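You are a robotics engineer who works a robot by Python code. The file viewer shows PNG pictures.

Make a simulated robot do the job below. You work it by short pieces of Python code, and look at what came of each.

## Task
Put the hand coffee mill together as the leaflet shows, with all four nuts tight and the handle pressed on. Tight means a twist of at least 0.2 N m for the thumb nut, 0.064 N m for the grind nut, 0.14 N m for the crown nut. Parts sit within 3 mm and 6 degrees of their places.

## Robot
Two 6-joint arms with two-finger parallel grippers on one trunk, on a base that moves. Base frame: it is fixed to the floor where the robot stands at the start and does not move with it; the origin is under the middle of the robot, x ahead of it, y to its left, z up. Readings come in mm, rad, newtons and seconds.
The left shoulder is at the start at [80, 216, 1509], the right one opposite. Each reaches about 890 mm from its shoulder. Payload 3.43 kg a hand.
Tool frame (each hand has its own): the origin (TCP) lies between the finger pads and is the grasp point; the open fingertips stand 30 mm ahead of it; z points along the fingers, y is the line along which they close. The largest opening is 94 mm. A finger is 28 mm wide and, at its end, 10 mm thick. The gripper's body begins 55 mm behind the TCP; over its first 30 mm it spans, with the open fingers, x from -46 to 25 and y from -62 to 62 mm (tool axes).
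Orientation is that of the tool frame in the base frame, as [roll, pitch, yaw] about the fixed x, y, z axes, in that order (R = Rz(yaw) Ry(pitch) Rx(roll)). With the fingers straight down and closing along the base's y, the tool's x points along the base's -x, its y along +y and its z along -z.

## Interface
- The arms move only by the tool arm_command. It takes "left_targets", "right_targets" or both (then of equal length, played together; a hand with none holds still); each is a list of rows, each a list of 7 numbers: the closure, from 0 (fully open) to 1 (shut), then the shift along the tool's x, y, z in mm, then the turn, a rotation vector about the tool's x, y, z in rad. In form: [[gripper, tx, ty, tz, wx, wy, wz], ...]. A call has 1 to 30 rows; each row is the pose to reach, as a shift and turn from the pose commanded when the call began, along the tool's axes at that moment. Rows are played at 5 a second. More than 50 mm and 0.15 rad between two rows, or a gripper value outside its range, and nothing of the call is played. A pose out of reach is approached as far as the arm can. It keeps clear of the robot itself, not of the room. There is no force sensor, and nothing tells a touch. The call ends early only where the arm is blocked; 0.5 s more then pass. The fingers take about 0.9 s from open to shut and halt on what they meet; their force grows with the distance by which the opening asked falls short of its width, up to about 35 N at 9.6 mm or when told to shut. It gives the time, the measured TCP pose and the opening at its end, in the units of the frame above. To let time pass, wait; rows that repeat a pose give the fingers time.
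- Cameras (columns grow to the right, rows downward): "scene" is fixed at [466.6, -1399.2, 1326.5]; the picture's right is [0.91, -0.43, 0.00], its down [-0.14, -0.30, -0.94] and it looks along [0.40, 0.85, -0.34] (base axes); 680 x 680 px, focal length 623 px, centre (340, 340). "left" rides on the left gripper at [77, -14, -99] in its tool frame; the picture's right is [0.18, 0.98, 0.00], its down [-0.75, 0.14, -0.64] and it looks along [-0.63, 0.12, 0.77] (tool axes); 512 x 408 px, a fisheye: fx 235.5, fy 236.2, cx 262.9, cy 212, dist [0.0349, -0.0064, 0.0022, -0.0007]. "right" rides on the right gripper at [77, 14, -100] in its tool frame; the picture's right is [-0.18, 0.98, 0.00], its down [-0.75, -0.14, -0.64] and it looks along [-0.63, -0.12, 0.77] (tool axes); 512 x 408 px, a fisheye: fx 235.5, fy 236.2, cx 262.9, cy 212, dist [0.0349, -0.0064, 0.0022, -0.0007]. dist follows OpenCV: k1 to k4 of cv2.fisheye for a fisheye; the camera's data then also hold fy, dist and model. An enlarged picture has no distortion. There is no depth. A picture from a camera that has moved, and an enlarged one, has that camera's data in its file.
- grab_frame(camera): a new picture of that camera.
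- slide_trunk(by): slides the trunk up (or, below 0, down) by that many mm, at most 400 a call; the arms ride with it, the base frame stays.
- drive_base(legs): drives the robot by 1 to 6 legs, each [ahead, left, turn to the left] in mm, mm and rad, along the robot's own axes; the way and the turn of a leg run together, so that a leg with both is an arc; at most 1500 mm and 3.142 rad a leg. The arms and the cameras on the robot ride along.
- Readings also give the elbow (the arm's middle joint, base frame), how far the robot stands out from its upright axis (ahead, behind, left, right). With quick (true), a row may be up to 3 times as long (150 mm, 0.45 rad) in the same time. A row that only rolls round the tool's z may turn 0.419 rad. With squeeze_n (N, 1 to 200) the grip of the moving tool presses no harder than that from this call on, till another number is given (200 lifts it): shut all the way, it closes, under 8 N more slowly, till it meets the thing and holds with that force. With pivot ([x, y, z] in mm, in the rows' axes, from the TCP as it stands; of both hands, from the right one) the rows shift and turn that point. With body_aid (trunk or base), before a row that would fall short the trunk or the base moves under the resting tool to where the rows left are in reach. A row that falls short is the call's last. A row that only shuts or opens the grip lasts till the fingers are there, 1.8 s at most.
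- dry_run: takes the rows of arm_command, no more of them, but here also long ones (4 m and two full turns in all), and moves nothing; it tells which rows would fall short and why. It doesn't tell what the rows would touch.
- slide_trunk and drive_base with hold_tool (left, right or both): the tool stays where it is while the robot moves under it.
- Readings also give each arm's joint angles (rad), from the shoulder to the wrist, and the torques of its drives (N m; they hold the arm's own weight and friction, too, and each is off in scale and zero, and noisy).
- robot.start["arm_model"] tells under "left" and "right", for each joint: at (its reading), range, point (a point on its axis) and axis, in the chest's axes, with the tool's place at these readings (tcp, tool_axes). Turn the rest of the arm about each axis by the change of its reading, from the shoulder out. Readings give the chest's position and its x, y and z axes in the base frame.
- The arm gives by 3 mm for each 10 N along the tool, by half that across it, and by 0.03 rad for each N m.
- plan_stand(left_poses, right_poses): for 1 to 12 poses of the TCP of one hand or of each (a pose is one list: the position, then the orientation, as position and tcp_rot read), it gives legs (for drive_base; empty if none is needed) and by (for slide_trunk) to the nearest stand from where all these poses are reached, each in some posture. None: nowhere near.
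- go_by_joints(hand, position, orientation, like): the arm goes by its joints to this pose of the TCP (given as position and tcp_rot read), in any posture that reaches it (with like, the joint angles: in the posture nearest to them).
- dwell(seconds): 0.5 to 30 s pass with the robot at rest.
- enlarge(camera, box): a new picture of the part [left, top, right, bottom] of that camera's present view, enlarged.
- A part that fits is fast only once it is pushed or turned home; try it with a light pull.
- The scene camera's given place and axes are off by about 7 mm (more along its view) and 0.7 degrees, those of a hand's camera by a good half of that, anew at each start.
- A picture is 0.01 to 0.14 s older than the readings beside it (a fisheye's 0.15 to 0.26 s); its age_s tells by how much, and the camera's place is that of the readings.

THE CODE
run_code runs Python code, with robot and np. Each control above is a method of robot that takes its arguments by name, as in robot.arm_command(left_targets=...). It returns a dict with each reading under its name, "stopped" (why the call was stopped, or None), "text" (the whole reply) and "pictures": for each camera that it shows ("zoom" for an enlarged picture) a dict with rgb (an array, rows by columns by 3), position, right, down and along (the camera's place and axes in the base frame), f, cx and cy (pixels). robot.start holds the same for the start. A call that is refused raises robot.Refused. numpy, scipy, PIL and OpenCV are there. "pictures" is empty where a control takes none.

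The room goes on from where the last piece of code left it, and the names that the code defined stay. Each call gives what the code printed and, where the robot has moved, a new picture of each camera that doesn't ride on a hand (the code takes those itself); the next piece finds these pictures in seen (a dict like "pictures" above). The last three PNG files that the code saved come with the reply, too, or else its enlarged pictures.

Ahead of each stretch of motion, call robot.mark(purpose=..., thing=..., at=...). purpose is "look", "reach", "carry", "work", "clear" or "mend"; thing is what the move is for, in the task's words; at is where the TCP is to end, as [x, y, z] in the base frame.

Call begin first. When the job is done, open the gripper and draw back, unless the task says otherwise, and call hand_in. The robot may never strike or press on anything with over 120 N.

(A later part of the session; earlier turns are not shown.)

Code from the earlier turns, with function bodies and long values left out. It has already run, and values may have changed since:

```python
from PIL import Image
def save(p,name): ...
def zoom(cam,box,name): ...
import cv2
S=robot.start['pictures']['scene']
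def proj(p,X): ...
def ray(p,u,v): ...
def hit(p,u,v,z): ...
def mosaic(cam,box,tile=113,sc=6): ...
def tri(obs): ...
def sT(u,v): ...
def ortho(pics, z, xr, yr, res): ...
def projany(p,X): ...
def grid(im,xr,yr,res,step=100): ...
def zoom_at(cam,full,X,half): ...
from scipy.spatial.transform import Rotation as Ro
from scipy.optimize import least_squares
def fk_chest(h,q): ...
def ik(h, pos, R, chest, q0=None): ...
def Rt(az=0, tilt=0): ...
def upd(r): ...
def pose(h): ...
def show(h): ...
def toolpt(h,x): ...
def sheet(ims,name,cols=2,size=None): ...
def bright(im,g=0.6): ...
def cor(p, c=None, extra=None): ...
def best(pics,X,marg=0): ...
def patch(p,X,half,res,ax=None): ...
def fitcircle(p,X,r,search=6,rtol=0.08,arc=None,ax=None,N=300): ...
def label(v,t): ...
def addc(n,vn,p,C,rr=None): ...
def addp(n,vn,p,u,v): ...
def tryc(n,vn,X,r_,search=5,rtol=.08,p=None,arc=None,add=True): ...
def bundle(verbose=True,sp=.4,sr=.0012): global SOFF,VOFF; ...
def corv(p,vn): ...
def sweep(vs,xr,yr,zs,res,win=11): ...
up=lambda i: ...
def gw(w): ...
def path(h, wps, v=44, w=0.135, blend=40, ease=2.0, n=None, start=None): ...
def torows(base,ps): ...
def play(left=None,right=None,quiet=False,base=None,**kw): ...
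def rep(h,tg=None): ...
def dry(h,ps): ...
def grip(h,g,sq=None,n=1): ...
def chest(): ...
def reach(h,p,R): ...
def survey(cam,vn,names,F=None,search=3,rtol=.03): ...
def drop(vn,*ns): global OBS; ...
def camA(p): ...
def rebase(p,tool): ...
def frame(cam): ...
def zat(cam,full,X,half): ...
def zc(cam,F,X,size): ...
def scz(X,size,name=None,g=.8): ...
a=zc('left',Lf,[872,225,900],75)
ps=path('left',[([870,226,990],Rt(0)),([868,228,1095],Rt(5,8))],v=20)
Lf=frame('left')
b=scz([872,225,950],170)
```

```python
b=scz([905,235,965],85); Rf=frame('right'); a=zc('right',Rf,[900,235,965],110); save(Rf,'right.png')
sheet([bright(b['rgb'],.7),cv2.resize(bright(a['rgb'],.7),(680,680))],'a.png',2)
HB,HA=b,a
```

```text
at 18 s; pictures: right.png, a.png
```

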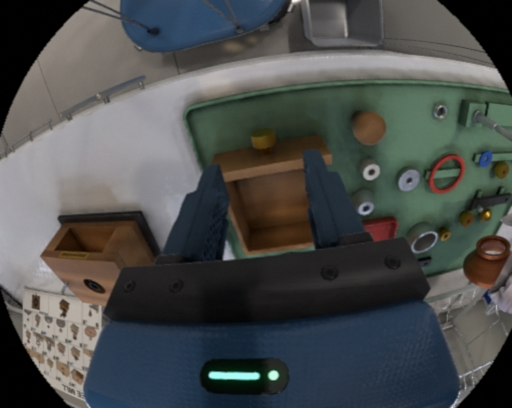

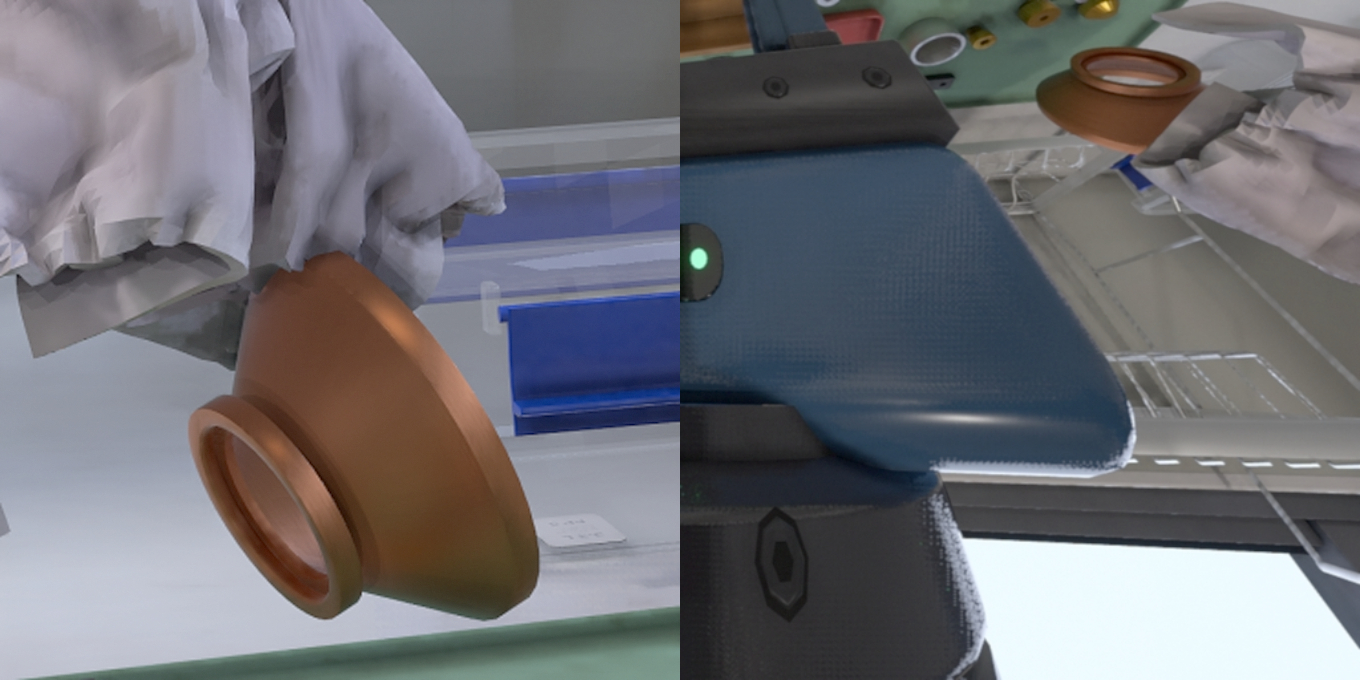

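```python
def cray(p,u,v): return ray(cor(p),u,v)
k=512/680
foot,e=tri([(cor(HB),264,513),(cor(HA),456*k,73*k)]); print(foot,e)
def majdir(p,a,b): 
    d=cray(p,*a)-cray(p,*b); return d/np.linalg.norm(d)
m1=majdir(HB,(205,415),(335,612)); m2=majdir(HA,(391*k,62*k),(521*k,78*k))
ax=np.cross(m1,m2); ax/=np.linalg.norm(ax); ax*=np.sign(ax[2]); print(ax,np.degrees(np.arctan2(ax[1],ax[0])),np.degrees(np.arcsin(ax[2])))
def basis(a):
    a=a/np.linalg.norm(a); e1=np.cross(a,[0,0,1.]) if abs(a[2])<.9 else np.cross(a,[1.,0,0]); e1/=np.linalg.norm(e1); return e1,np.cross(a,e1)
def drawc(im,p,C,r,a=(0,0,1.),col=(0,255,255),n=48,s=1.):
    e1,e2=basis(np.array(a,float)); t=np.linspace(0,2*np.pi,n,endpoint=False)
    for u in projany(p,np.array(C)+r*(np.outer(np.cos(t),e1)+np.outer(np.sin(t),e2)))*s:
        if abs(u).max()<5000: cv2.circle(im,(int(u[0]),int(u[1])),1,col,-1)
o=[]
for p in (HB,HA):
    im=cv2.resize(bright(p['rgb'],.7),(680,680)); s=680/p['rgb'].shape[0]
    for h_,r_ in ((0,30),(38,52),(45,52)): drawc(im,cor(p),foot+ax*h_,r_,ax,s=s)
    o.append(im)
sheet(o,'a.png')
print('plates',hit(cor(S),385,322,868),hit(cor(S),432,346,868),'rack foot',hit(cor(S),329,313,853))
```

```text
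[881.3 218.2 930.2] [3.4, 3.4]
[0.9  0.13 0.41] 8.126521600755392 24.15599292073314
plates [1143.75 -204.86  868.  ] [1154.3  -384.55  868.  ] rack foot [1075.51  -42.61  853.  ]
at 18 s; pictures: a.png
```

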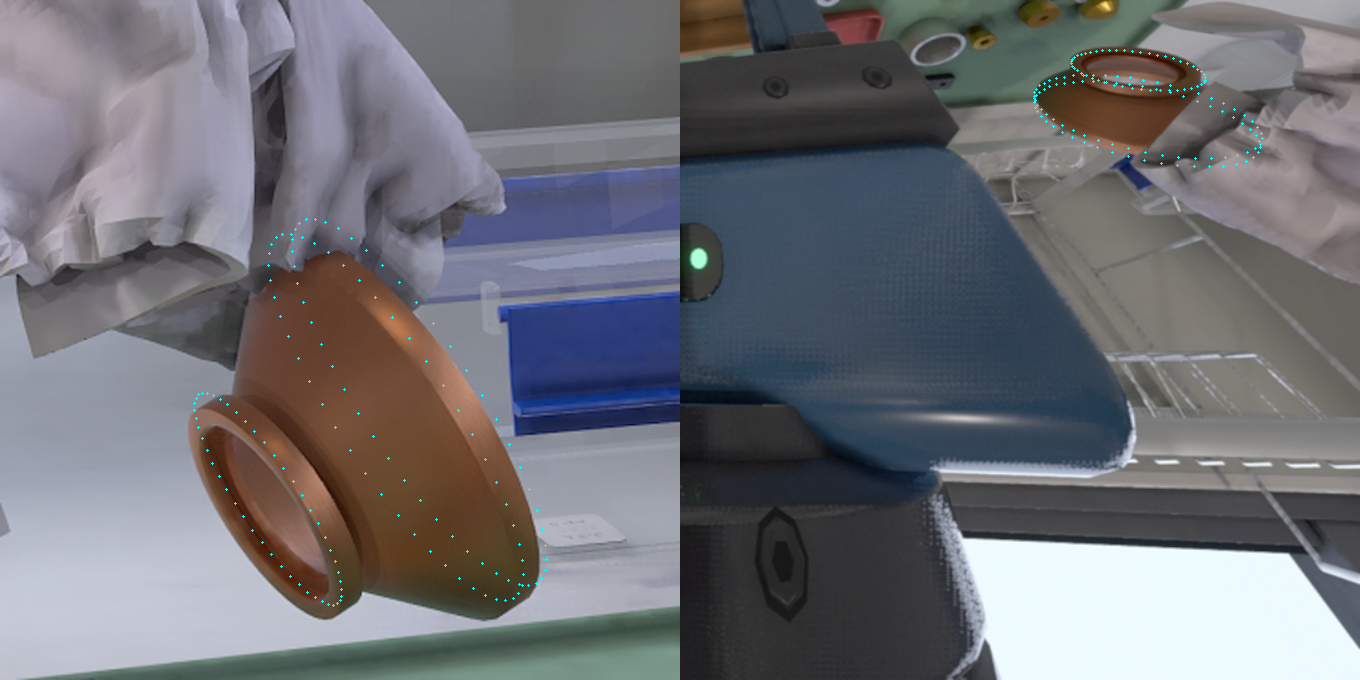

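```python
def Rz_(d): return Ro.from_euler('z',d,degrees=True).as_matrix()
RL=Rt(6,14)@Rz_(125)   # roll about the tool's z (down): +125 here is -125 seen from above
pl=path('left',[([868,222,1132],Rt(20,13)@Rz_(25)),([900,5,1132],RL)],v=14,w=.085,ease=3)
pr=path('right',[([740,-150,1020],Rt(25,25),gw(45)),([822,-150,1036],Rt(60,64))])
print(len(pl),len(pr),reach('left',[900,5,1132],RL),reach('right',[822,-150,1036],Rt(60,64)),reach('right',[872,-62,995],Rt(60,64)))
dry('left',pl); dry('right',pr)
```

```text
29 14 (array([ 0.12,  0.35,  0.  ,  1.83,  0.  , -1.93, -2.19]), 0.0) (array([-0.5 ,  0.02,  0.  ,  1.6 ,  0.78, -0.73, -0.9 ]), 0.0) (array([-0.62,  0.31,  0.  ,  1.09,  0.91, -0.5 , -1.04]), 0.0)
dry left every row is in reach
dry right every row is in reach
at 18 s; pictures: scene
```

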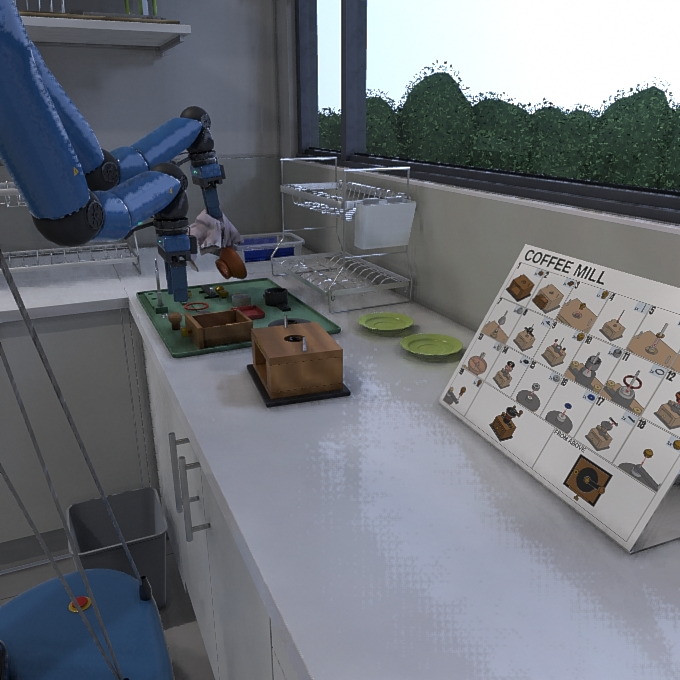

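```python
robot.mark(purpose='mend',thing='hopper caught in the cloth',at=[900,5,1132])
play(left=pl,right=pr)
Rf=frame('right'); HB=scz([885,-30,1010],140); HA=zc('right',Rf,[880,-40,990],85); save(Rf,'right.png')
sheet([bright(HB['rgb'],.7),cv2.resize(bright(HA['rgb'],.7),(680,680))],'a.png',2)
```

```text
t=24.5 left at [ 900.2    5.2 1131.4] w 3.9 meas-cmd [-4.37  0.18  1.38] rot [-0.26 -0.38 -1.08] | off target [ 0.2  0.2 -0.6] [ 0.22  0.86 -0.62] 
   q [ 0.12  0.35  0.    1.82  0.   -1.93 -2.19] tq [ 0.49 13.8   0.3   8.19 -0.05  0.35 -0.08] chest [331.8, -267.5, 1508.9]
t=24.5 right at [ 819.1 -153.5 1035.5] w 45.4 meas-cmd [-2.28 -0.06  3.24] rot [ 0.63 -3.1  -6.43] | off target [-2.9 -3.5 -0.5] [-2.95  0.91 -9.04] 
   q [-0.5   0.01  0.    1.61  0.76 -0.73 -0.88] tq [-0.01 10.08  0.21  7.99  0.54  0.75 -0.03] chest [331.8, -267.5, 1508.9]
at 26 s; pictures: scene, right.png, a.png
```

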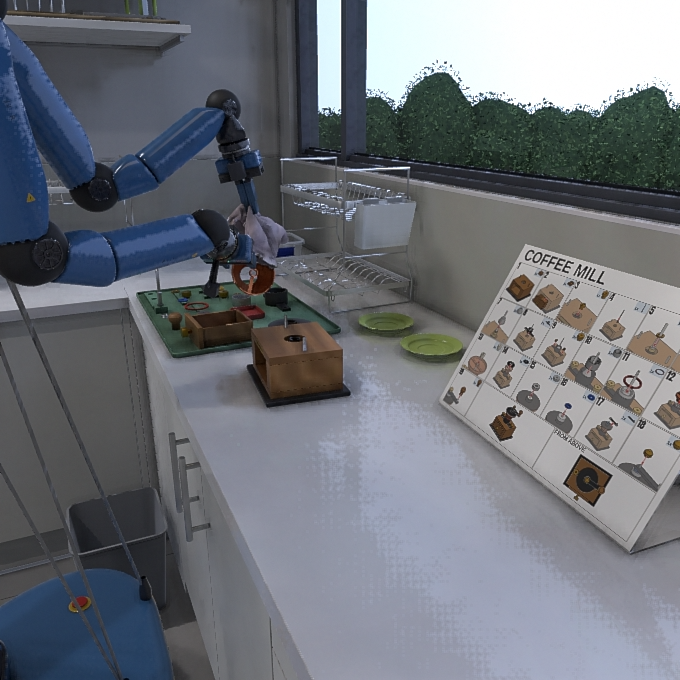

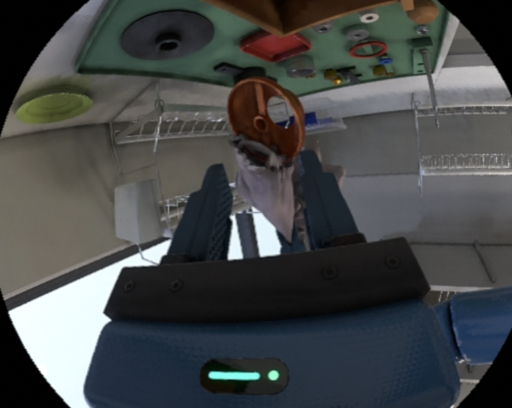

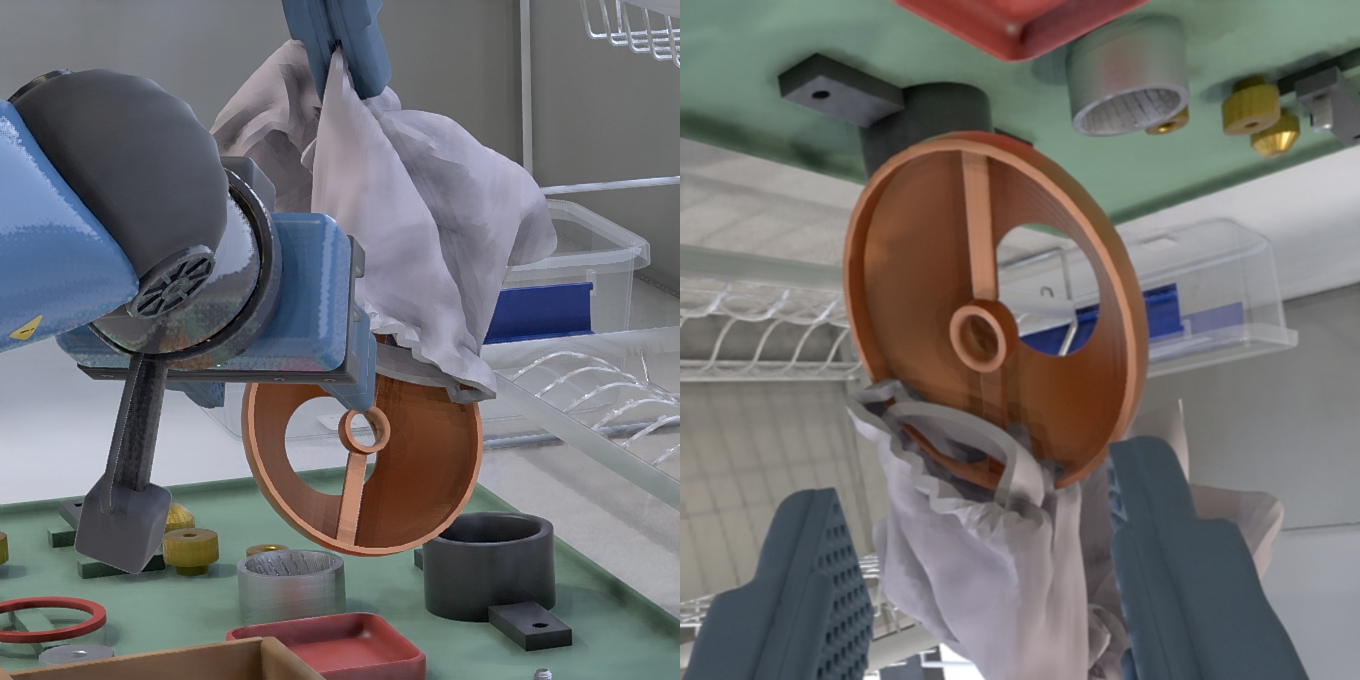

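```python
def fitpose(items,C0,a0,free=None,pri=None):
    # items: (pic, h, r, [(u,v),..]) ; r==0 -> point on the axis. h, r may be names of free values
    free=free or {}; keys=list(free); e1,e2=basis(np.array(a0,float))
    def un(x):
        a=np.array(a0,float)/np.linalg.norm(a0)+x[3]*e1+x[4]*e2; return x[:3],a/np.linalg.norm(a),dict(zip(keys,x[5:]))
    def f(x):
        C,a,fr=un(x); out=[]
        for p,h,r,uv in items:
            h=fr[h] if isinstance(h,str) else h; r=fr[r] if isinstance(r,str) else r; c=C+a*h; k=((c-p['position'])@p['along'])/p['f']
            if r==0: out+=list(((projany(p,c)[0]-uv[0])*k*1.5)); continue
            b1,b2=basis(a); t=np.linspace(0,2*np.pi,721); U=projany(p,c+r*(np.outer(np.cos(t),b1)+np.outer(np.sin(t),b2))); cc=projany(p,c)[0]
            for u in uv:
                i=min(np.argmin(((U-u)**2).sum(1)),719); d=U[i+1]-U[i]; n=np.array([d[1],-d[0]])/np.linalg.norm(d); n*=np.sign(n@(U[i]-cc)); out.append((np.array(u)-U[i])@n*k)
        if pri: out+=list(pri(C,a,fr))
        return np.array(out)
    s=least_squares(f,np.r_[C0,0,0,[free[k] for k in keys]],x_scale=np.r_[1,1,1,.02,.02,np.ones(len(keys))],diff_step=None); C,a,fr=un(s.x)
    print('C',C,'axis',np.round(a,3).tolist(),'az %.1f el %.1f'%(np.degrees(np.arctan2(a[1],a[0])),np.degrees(np.arcsin(a[2]))),{k:round(float(v),1) for k,v in fr.items()},'rms %.2f'%np.sqrt((s.fun**2).mean()))
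    return C,a,fr
k=512/680; cb,ca=cor(HB),cor(HA)
HC,Hax,fr=fitpose([(cb,0,'r',[(243,420),(255,475),(290,523),(340,550),(380,555),(430,540),(465,500),(482,440),(481,405)]),(cb,'hh',0,[(360,430)]),
 (ca,0,'r',[np.array(u)*k for u in[(165,275),(180,200),(215,155),(260,138),(320,152),(380,205),(425,285),(443,360),(435,430)]]),(ca,'hh',0,[np.array([298,336])*k])],[900,-40,980],[-.3,-.85,.4],dict(r=52,hh=0))
Hr=fr['r']
def hitpl(p,u,v,C,a): d=ray(p,u,v); return p['position']+d*((C-p['position'])@a)/(d@a)
print('bar end',hitpl(cb,347,540,HC-4*Hax,Hax),hitpl(ca,293*k,153*k,HC-4*Hax,Hax),tri([(cb,347,540),(ca,293*k,153*k)]))
o=[]
for p in (HB,HA):
    im=cv2.resize(bright(p['rgb'],.7),(680,680)); s=680/p['rgb'].shape[0]
    for h_,r_ in ((0,Hr),(fr['hh'],10),(-45,30)): drawc(im,cor(p),HC+Hax*h_,r_,Hax,s=s)
    o.append(im)
sheet(o,'a.png')
p=zc('right',Rf,HC,45); Image.fromarray(bright(p['rgb'],.6)[::-1,::-1]).resize((900,900),Image.BICUBIC).save('b.png')
```

```text
C [888.91 -44.72 976.25] axis [0.167, -0.94, 0.297] az -79.9 el 17.3 {'r': 51.6, 'hh': -5.7} rms 1.03
bar end [874.52 -56.28 934.28] [870.34 -57.18 933.77] (array([877.2, -46.8, 930.6]), [0.9, 0.9])
at 28 s; pictures: a.png, b.png
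```

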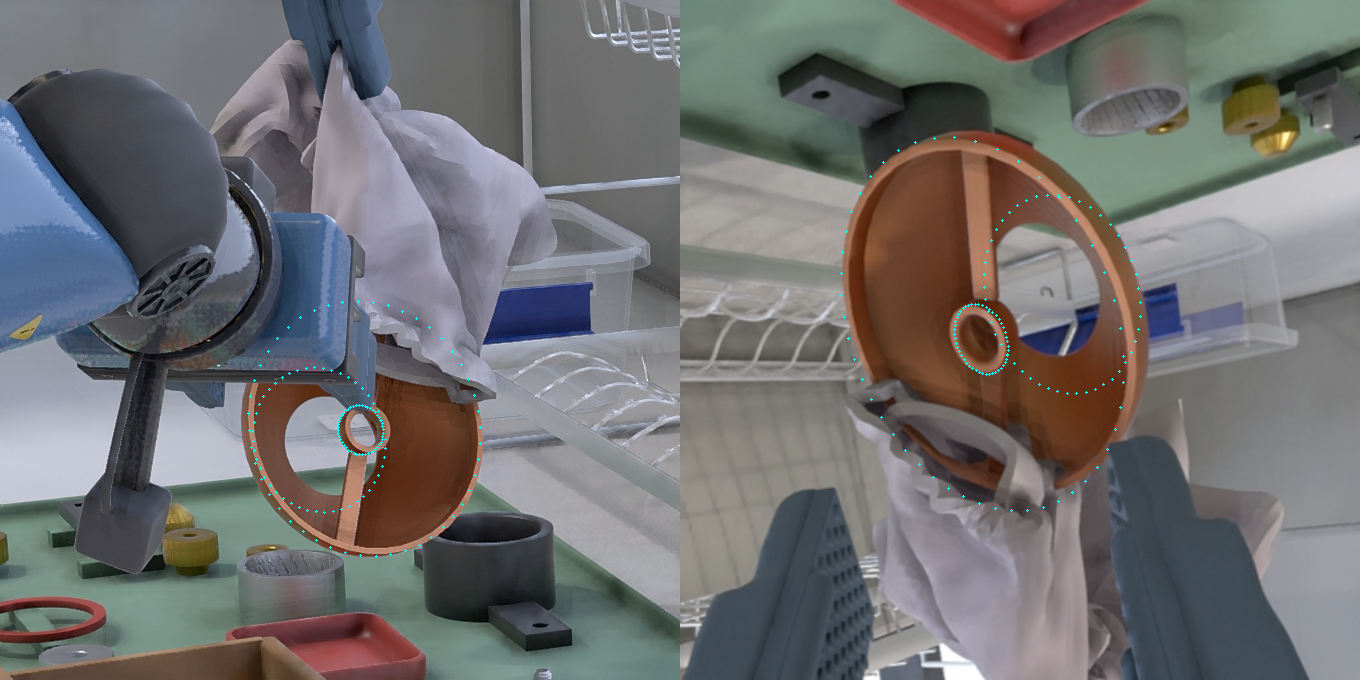

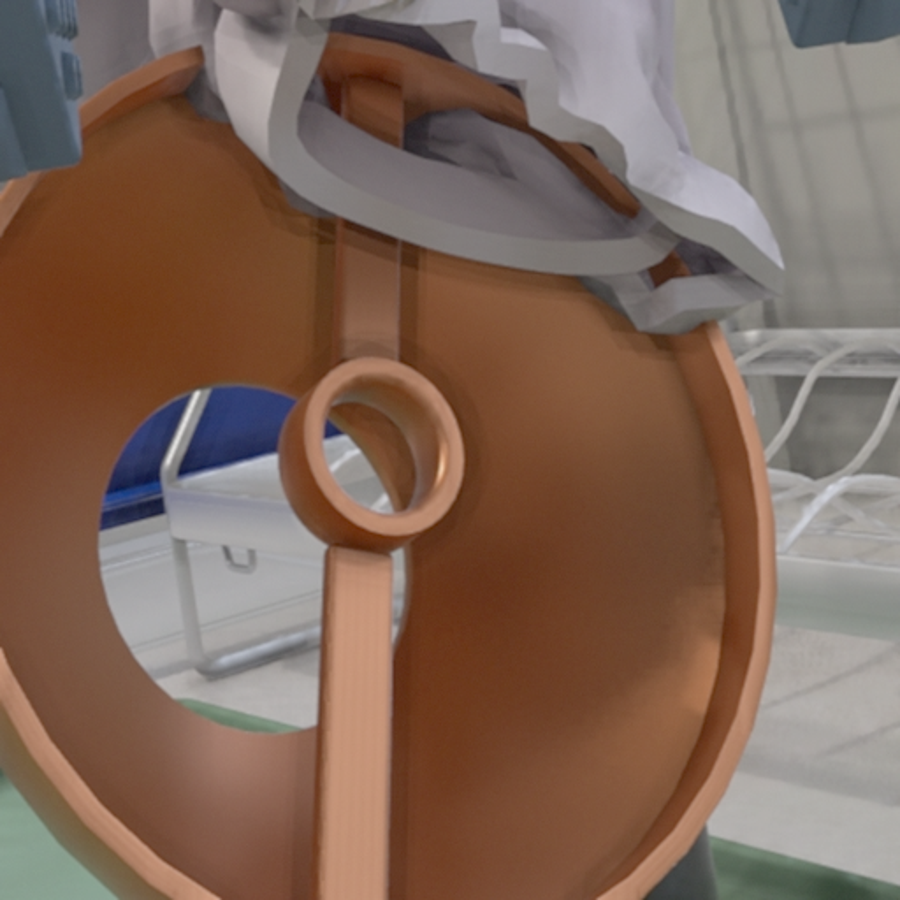

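```python
o=[]
for i in range(2):
    Rf=frame('right'); HA=zc('right',Rf,HC,62); HB=scz(HC,70)
    for p in (HB,HA):
        im=cv2.resize(bright(p['rgb'],.7),(600,600)); s=600/p['rgb'].shape[0]
        for h_,r_ in ((0,Hr),(fr['hh'],10)): drawc(im,cor(p),HC+Hax*h_,r_,Hax,s=s)
        o.append(im)
    if i==0: upd(robot.dwell(seconds=.7))
sheet(o,'a.png'); rep('left'); rep('right')
```

```text
t=28.3 left at [ 900.3    5.4 1131.4] w 3.9 meas-cmd [-4.27  0.38  1.38] rot [-0.26 -0.38 -1.08] 
   q [ 0.12  0.35  0.    1.82  0.   -1.93 -2.19] tq [ 0.31 13.65  0.16  7.79 -0.06  0.31 -0.07] chest [331.8, -267.5, 1508.9]
t=28.3 right at [ 819.1 -153.5 1035.5] w 45.4 meas-cmd [-2.28 -0.06  3.24] rot [ 0.63 -3.1  -6.43] 
   q [-0.5   0.01  0.    1.61  0.76 -0.73 -0.88] tq [ 0.09 10.    0.17  7.87  0.55  0.72 -0.04] chest [331.8, -267.5, 1508.9]
at 29 s; pictures: scene, a.png
```

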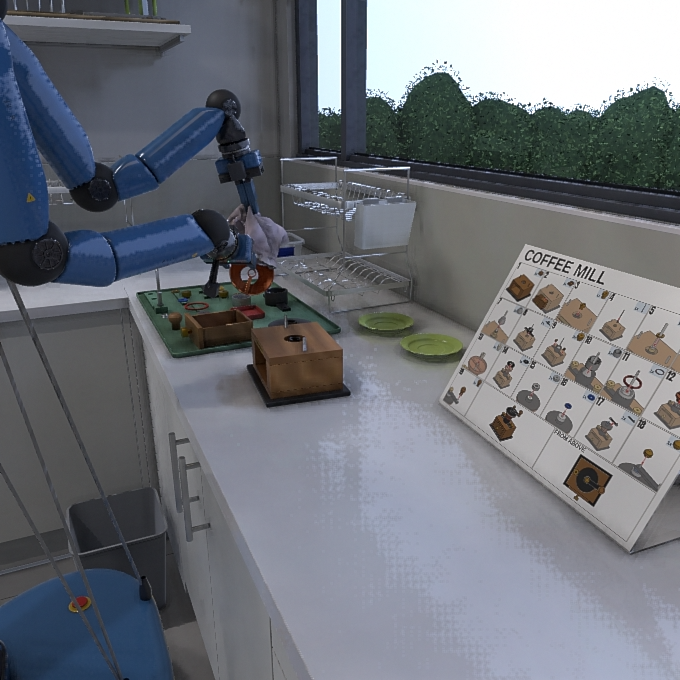

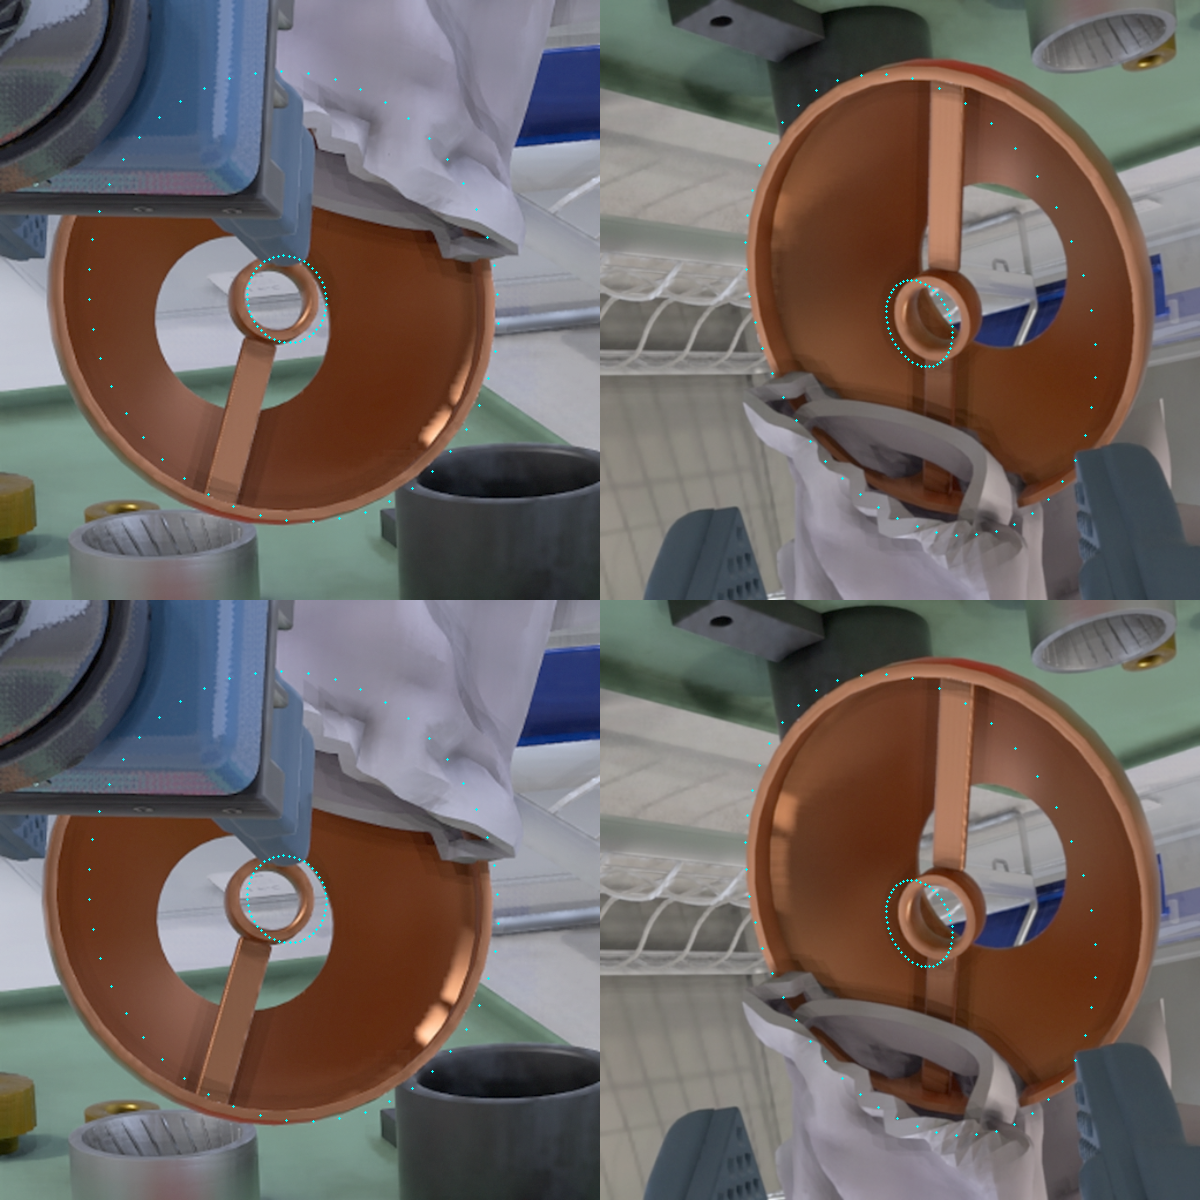

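```python
upd(robot.dwell(seconds=2.5))
Rf=frame('right'); HA=zc('right',Rf,HC,66); HB=scz(HC,70)
sheet([cv2.resize(bright(p['rgb'],.7),(680,680)) for p in (HB,HA)],'a.png')
```

```text
at 31 s; pictures: scene, a.png
```

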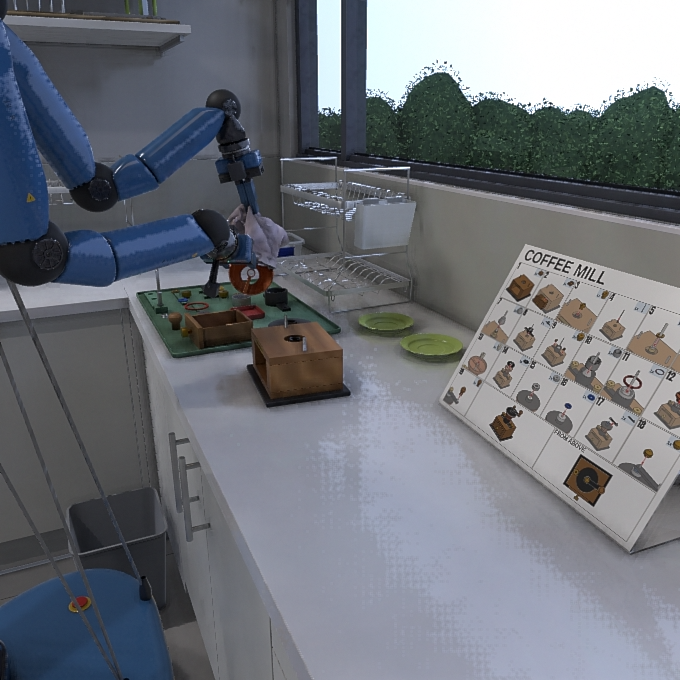

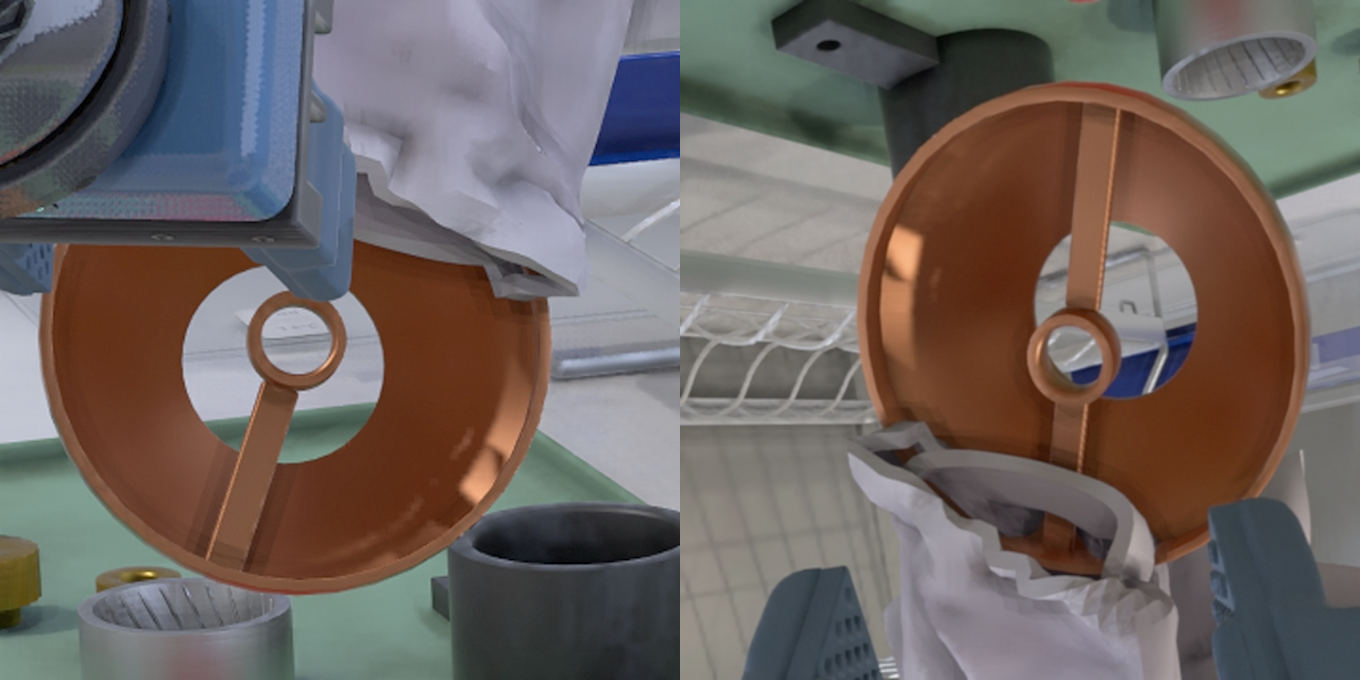

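```python
cb,ca=cor(HB),cor(HA); K=lambda L:[np.array(u)*k for u in L]
HC,Hax,fr=fitpose([(cb,0,'r',[(40,340),(52,420),(100,510),(180,572),(290,592),(400,570),(490,500),(540,410),(551,330),(53,245)]),(cb,'hh',0,[(298,341)]),(cb,'ht',0,[(283,362)]),
 (ca,0,'r',K([(180,320),(195,220),(250,140),(330,98),(420,90),(520,125),(590,210),(620,330),(600,440),(195,405)])),(ca,'hh',0,K([(388,360)])),(ca,'ht',0,K([(435,310)]))],HC,Hax,dict(r=52,hh=0,ht=-36))
be=hitpl(cb,226,565,HC-3*Hax,Hax); be2=hitpl(ca,421*k,108*k,HC-3*Hax,Hax); print(be,be2)
bar=(be+be2)/2-HC; bar-=Hax*(bar@Hax); bar/=np.linalg.norm(bar); print(bar)
RH=np.stack([bar,np.cross(-Hax,bar),-Hax],1)
tg=HC+Hax*(fr['hh']-13+30); print(tg,reach('right',tg,RH),reach('right',tg+Hax*45,RH))
```

```text
C [883.46 -33.65 972.84] axis [-0.213, -0.916, 0.339] az -103.1 el 19.8 {'r': 51.1, 'hh': 1.9, 'ht': -42.1} rms 0.77
[863.9  -41.49 930.53] [863.51 -41.45 930.4 ]
[-0.43 -0.22 -0.87]
[879.44 -50.96 979.25] (array([-0.53,  0.55,  0.  ,  0.58,  1.53, -0.76, -1.48]), 0.0) (array([-0.46,  0.38,  0.  ,  0.92,  1.35, -0.84, -1.26]), 0.0)
at 31 s; pictures: none, as the robot has not moved
```

```python
robot.mark(purpose='mend',thing='hopper caught in the cloth',at=tg.tolist())
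pr=path('right',[(tg+Hax*32,RH,gw(42))],v=30); dry('right',pr); play(right=pr)
Rf=frame('right'); HA=zc('right',Rf,HC,60); HB=scz(HC,70)
o=[]
for p in (HB,HA):
    im=cv2.resize(bright(p['rgb'],.7),(680,680)); s=680/p['rgb'].shape[0]
    for h_,r_ in ((0,51),(fr['hh'],10)): drawc(im,cor(p),HC+Hax*h_,r_,Hax,s=s)
    o.append(im)
sheet(o,'a.png')
```

```text
dry right every row is in reach
t=32.7 right at [872.2 -78.8 988.8] w 42.2 meas-cmd [-2.09  1.11  2.14] rot [ 2.26 -5.89 -2.83] | off target [-0.42  1.48 -1.31] [ 1.62 -2.8   3.6 ] 
   q [-0.48  0.41  0.    0.84  1.39 -0.82 -1.31] tq [-0.35 16.09  0.    7.35  0.75 -0.01  0.03] chest [331.7, -267.5, 1508.9]
at 33 s; pictures: scene, a.png
```

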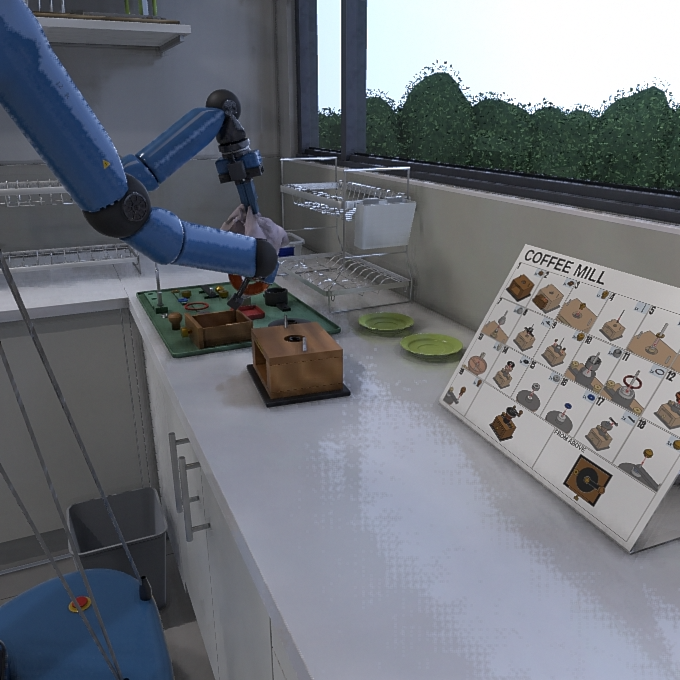

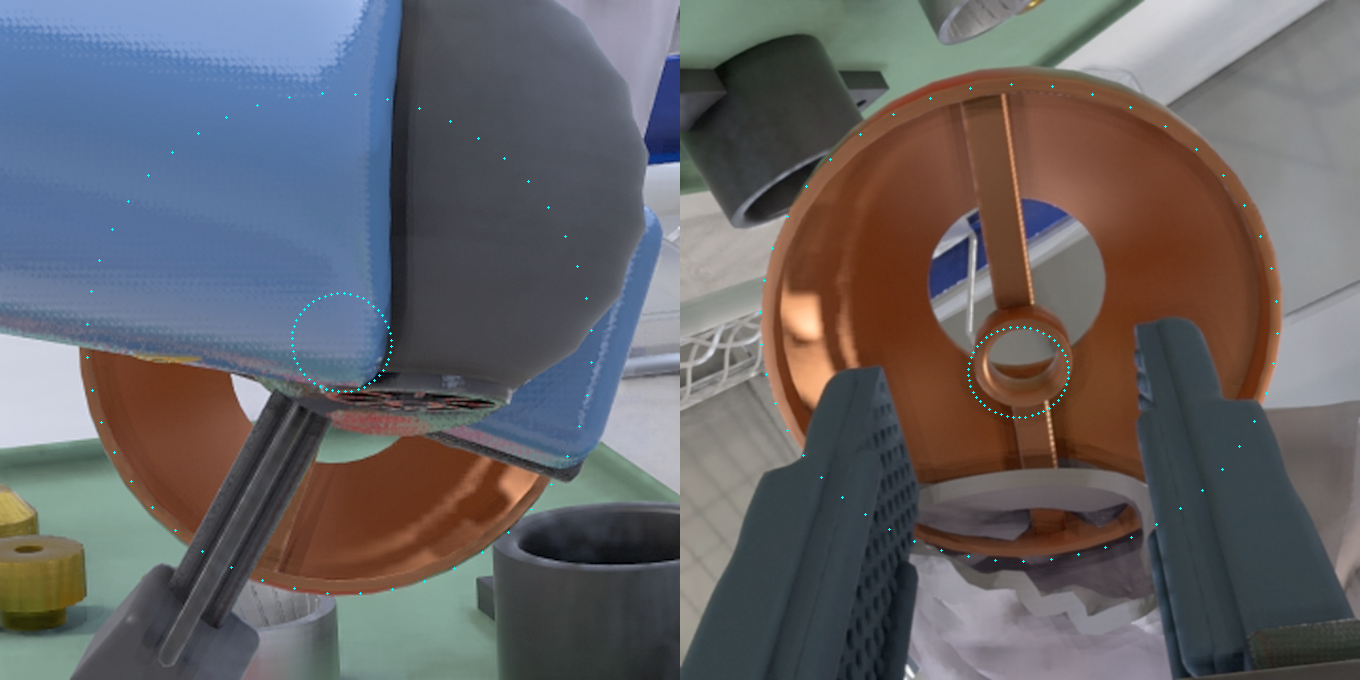

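```python
tg=HC+Hax*15
robot.mark(purpose='mend',thing='hopper caught in the cloth',at=tg.tolist())
play(right=path('right',[(tg,RH,gw(38))],v=14))
grip('right',1.0,sq=200)
Rf=frame('right'); HA=zc('right',Rf,HC,66); Lf=frame('left')
sheet([cv2.resize(bright(HA['rgb'],.7),(680,680)),Lf['rgb']],'a.png')
```

```text
t=34.6 right at [880.1 -46.7 978.2] w 38.0 meas-cmd [-2.11  1.8   2.53] rot [ 8.09 -2.02 -0.02] | off target [-0.17  0.69  0.27] [5.83 3.85 2.84] 
   q [-0.53  0.56  0.    0.55  1.55 -0.76 -1.5 ] tq [-0.15 17.76  0.07  6.6   0.64 -0.3   0.02] chest [332.0, -267.3, 1508.9]
t=35.7 right at [878.9 -47.9 978. ] w 19.4 meas-cmd [-3.31  0.6   2.33] rot [ 0.99  2.2  -0.87] 
   q [-0.53  0.56  0.    0.56  1.53 -0.76 -1.48] tq [ 0.01 18.47  0.06  6.38  0.77 -0.31 -0.06] chest [331.8, -267.5, 1508.9]
at 36 s; pictures: scene, a.png
```

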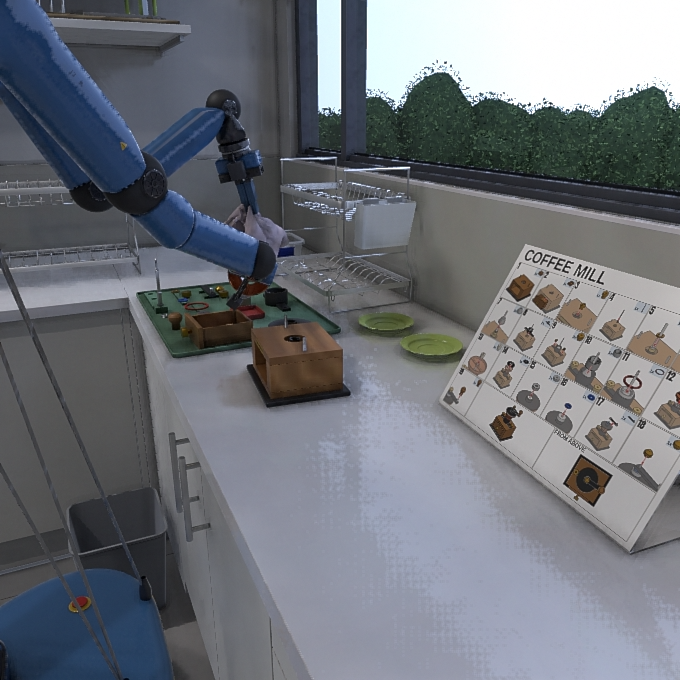

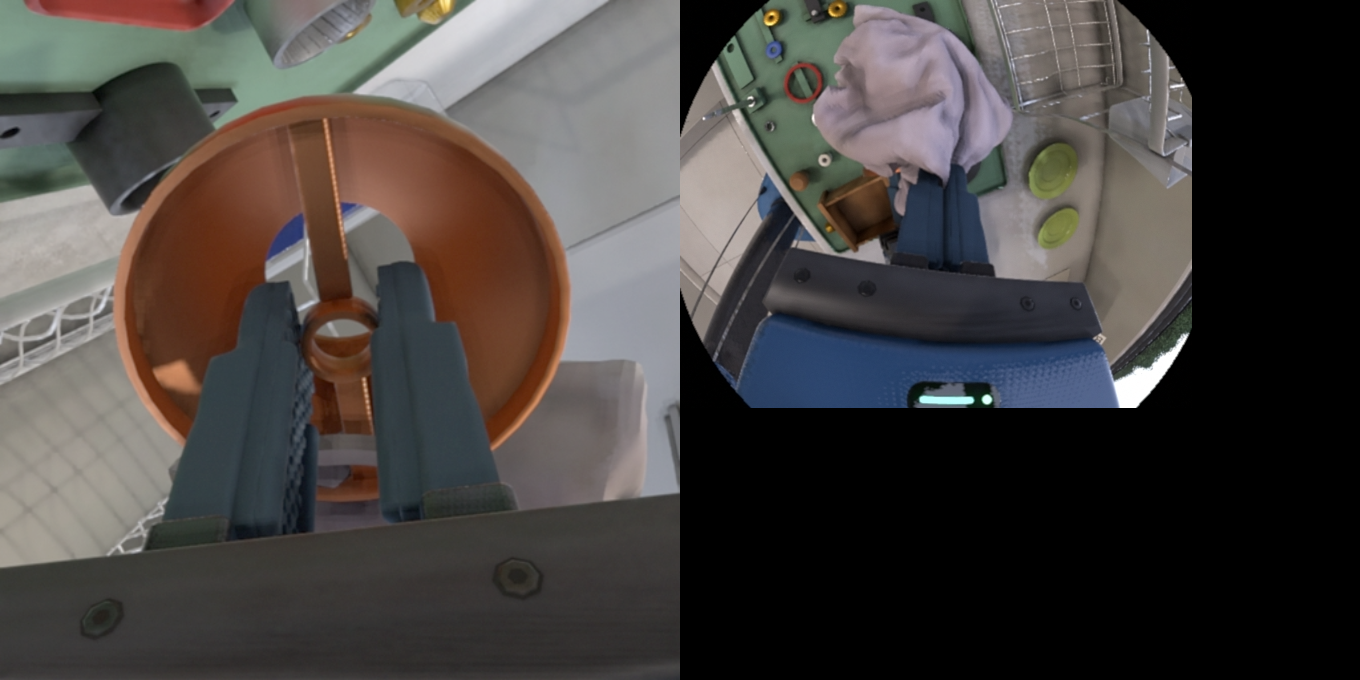

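```python
pR,RR=pose('right'); pL,RLn=pose('left')
hook=HC+51*np.array([.07,.33,.94])
def rotabout(p,R,c,rv): Q=Ro.from_rotvec(rv).as_matrix(); return c+Q@(p-c),Q@R
hx=np.cross(Hax,[0,0,1.]); hx/=np.linalg.norm(hx)
wp=[rotabout(pR,RR,hook,hx*np.radians(a)) for a in (12,24,36)]
wp.append((wp[-1][0]+[0,0,-10],wp[-1][1]))
print(wp[-1][0],-wp[-1][1][:,2],reach('right',*wp[-1]))
pr=path('right',wp,v=10,w=.07); 
pl=path('left',[(pL+[0,-12,0],),(pL+[0,-14,8],)],n=len(pr))
dry('right',pr); dry('left',pl)
robot.mark(purpose='mend',thing='hopper caught in the cloth',at=wp[-1][0].tolist())
play(left=pl,right=pr,squeeze_n=200)
Rf=frame('right'); HA=zc('right',Rf,toolpt('right',[0,0,15])[0],70); HB=scz([895,-35,1030],130)
sheet([cv2.resize(bright(p['rgb'],.7),(680,680)) for p in (HB,HA)],'a.png')
```

```text
[874.6  -66.42 995.05] [-0.12 -0.55  0.83] (array([-0.61,  0.55,  0.  ,  0.97,  0.44, -1.1 , -0.47]), 0.0)
dry right every row is in reach
dry left every row is in reach
t=38.7 left at [ 902.3  -10.4 1138.2] w 3.6 meas-cmd [-2.31 -1.41  0.19] rot [-1.61 -0.78  1.78] | off target [ 2.  -1.8 -1.2] [-0.41  1.35  3.14] 
   q [ 0.09  0.36  0.    1.84 -0.01 -1.95 -2.16] tq [ 0.65 13.86  0.26  8.24 -0.03  0.44 -0.14] chest [331.9, -267.6, 1508.9]
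t=38.7 right at [875.8 -67.6 996. ] w 19.1 meas-cmd [-2.08 -0.59  3.27] rot [ 6.97 -2.85 -3.96] | off target [ 1.2  -1.18  0.95] [ 5.98 -5.05 -3.1 ] 
   q [-0.61  0.53  0.    0.99  0.44 -1.1  -0.47] tq [ 0.03 17.72  0.13  7.23  0.26  0.35 -0.01] chest [331.9, -267.6, 1508.9]
at 40 s; pictures: scene, a.png
```

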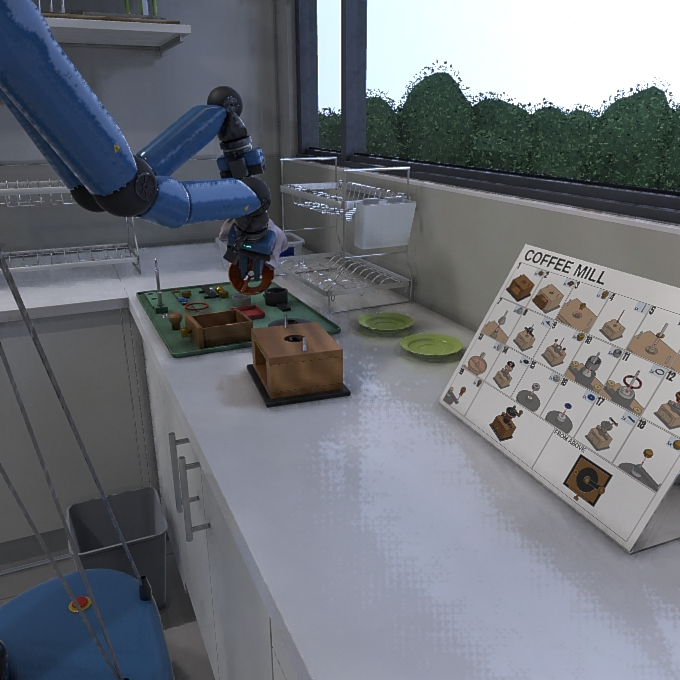

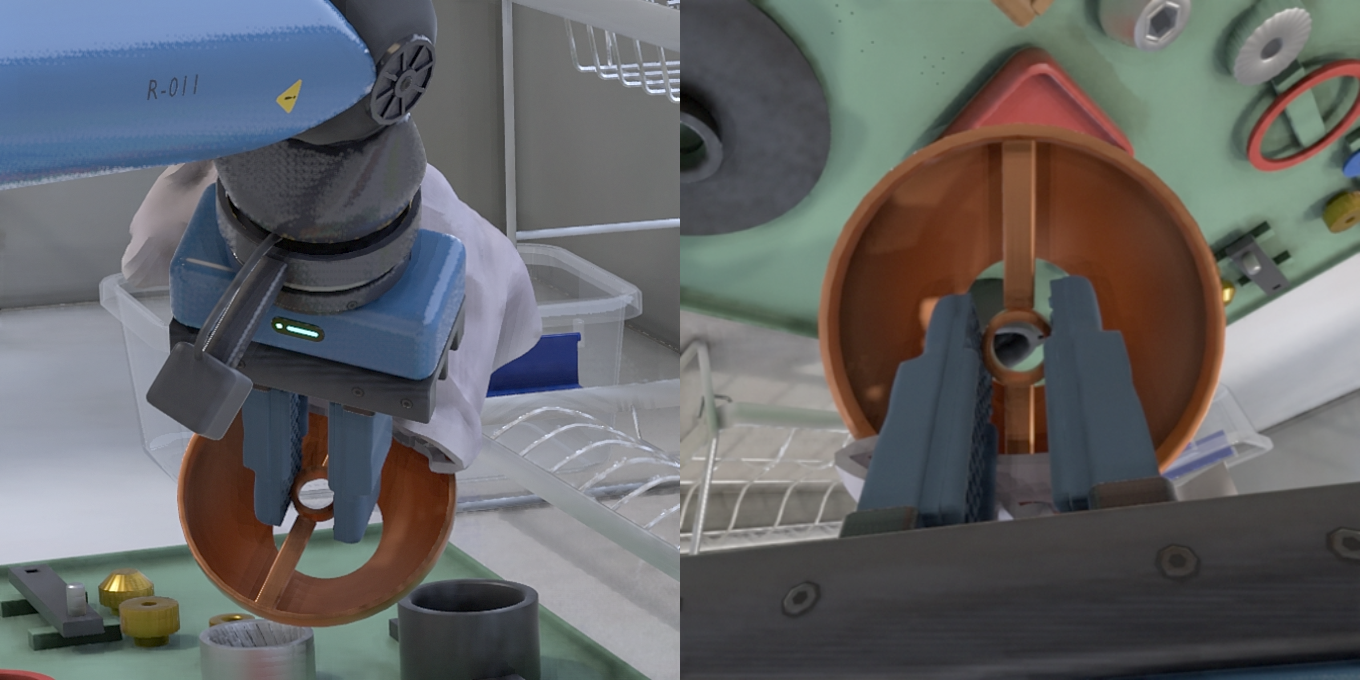

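```python
pL,RLn=pose('left')
robot.mark(purpose='mend',thing='hopper caught in the cloth',at=[918,72,1108])
pl=path('left',[([908,28,1132],),([918,72,1108],)],v=12); dry('left',pl)
play(left=pl); rep('right')
Rf=frame('right'); HA=zc('right',Rf,toolpt('right',[0,0,15])[0],70); HB=scz([895,-15,1030],130)
sheet([cv2.resize(bright(p['rgb'],.7),(680,680)) for p in (HB,HA)],'a.png')
```

```text
dry left every row is in reach
t=42.2 left at [ 917.3   71.3 1107.4] w 3.6 meas-cmd [-3.13 -2.13 -0.53] rot [-6.9   2.05  0.79] | off target [-0.7 -0.7 -0.6] [-5.29  2.83 -1.  ] 
   q [ 0.26  0.4   0.    1.67  0.04 -1.83 -2.32] tq [ 3.05 17.46 -0.08  9.91 -1.17  1.17 -0.11] chest [331.9, -267.3, 1508.9]
t=42.2 right at [875.3 -66.2 997.1] w 18.2 meas-cmd [-2.58  0.81  4.37] rot [ 6.44 -3.49  0.52] 
   q [-0.61  0.54  0.    0.99  0.44 -1.1  -0.47] tq [ 2.02 14.69  0.18  4.98 -0.51 -0.48  0.04] chest [331.9, -267.3, 1508.9]
at 44 s; pictures: scene, a.png
```

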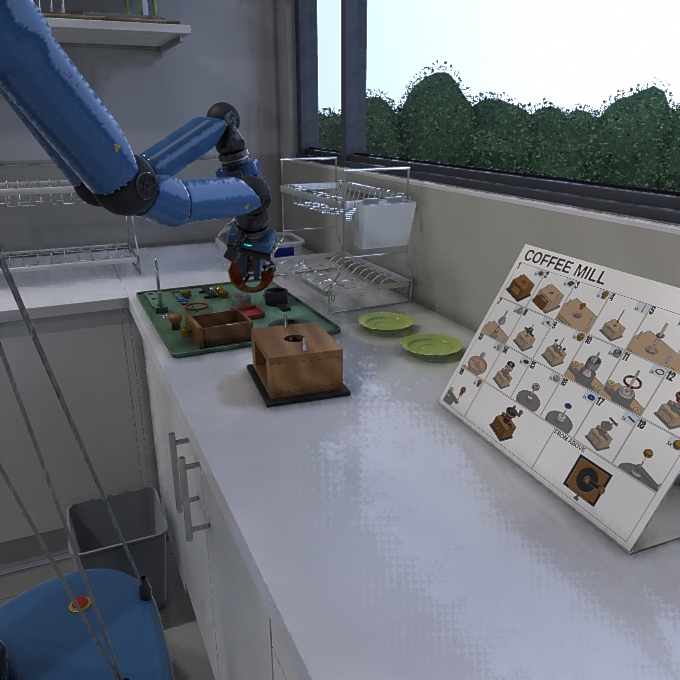

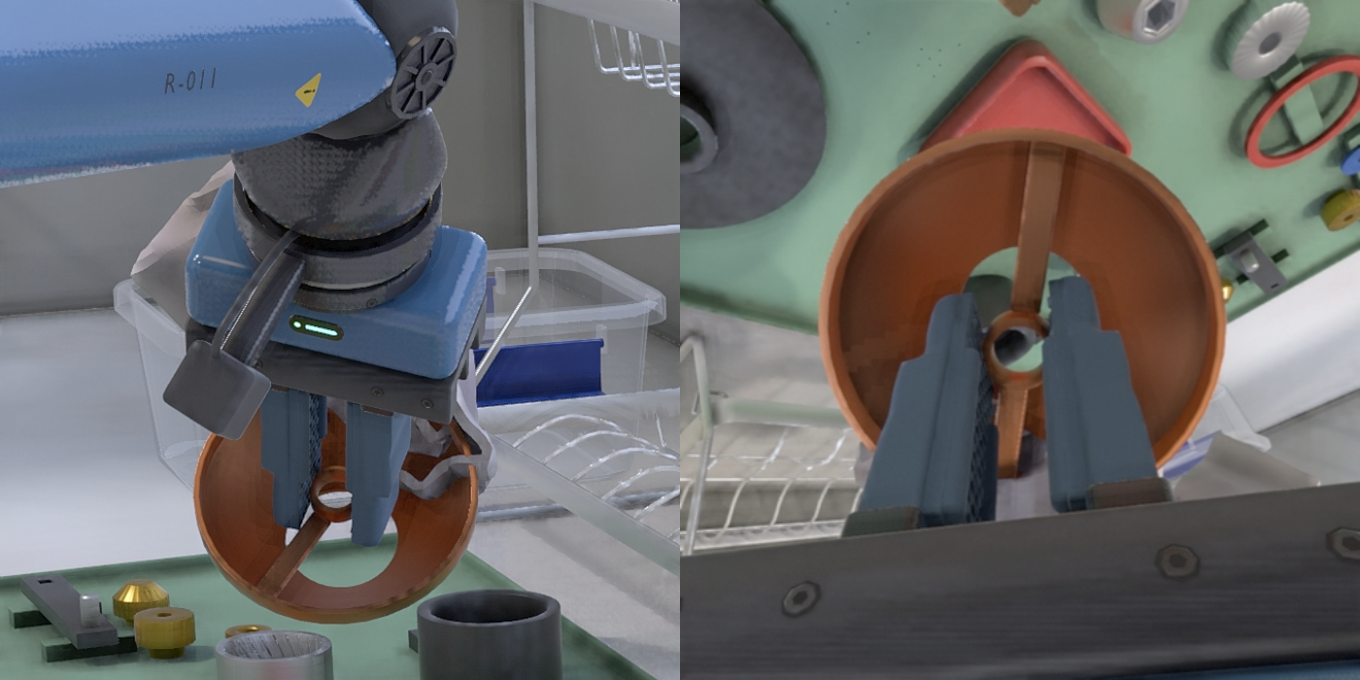

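```python
Lf=frame('left'); a=zc('left',Lf,[895,-15,1005],75); b=scz([890,-40,985],60)
sheet([cv2.resize(bright(p['rgb'],.7),(680,680)) for p in (a,b)],'a.png'); save(Lf,'left.png')
r=upd(robot.dwell(seconds=.5)); rep('left'); rep('right')
```

```text
t=45.0 left at [ 917.3   71.2 1107.6] w 3.6 meas-cmd [-3.13 -2.23 -0.33] rot [-6.9   2.05  0.79] 
   q [ 0.26  0.4   0.    1.67  0.04 -1.83 -2.32] tq [ 3.03 17.51  0.08  9.76 -1.21  1.08 -0.07] chest [331.9, -267.4, 1508.9]
t=45.0 right at [875.4 -66.2 997.1] w 18.2 meas-cmd [-2.48  0.81  4.37] rot [ 6.44 -3.49  0.52] 
   q [-0.61  0.54  0.    0.99  0.44 -1.1  -0.47] tq [ 2.3  14.58  0.05  4.74 -0.58 -0.54  0.05] chest [331.9, -267.4, 1508.9]
at 45 s; pictures: scene, a.png, left.png
```

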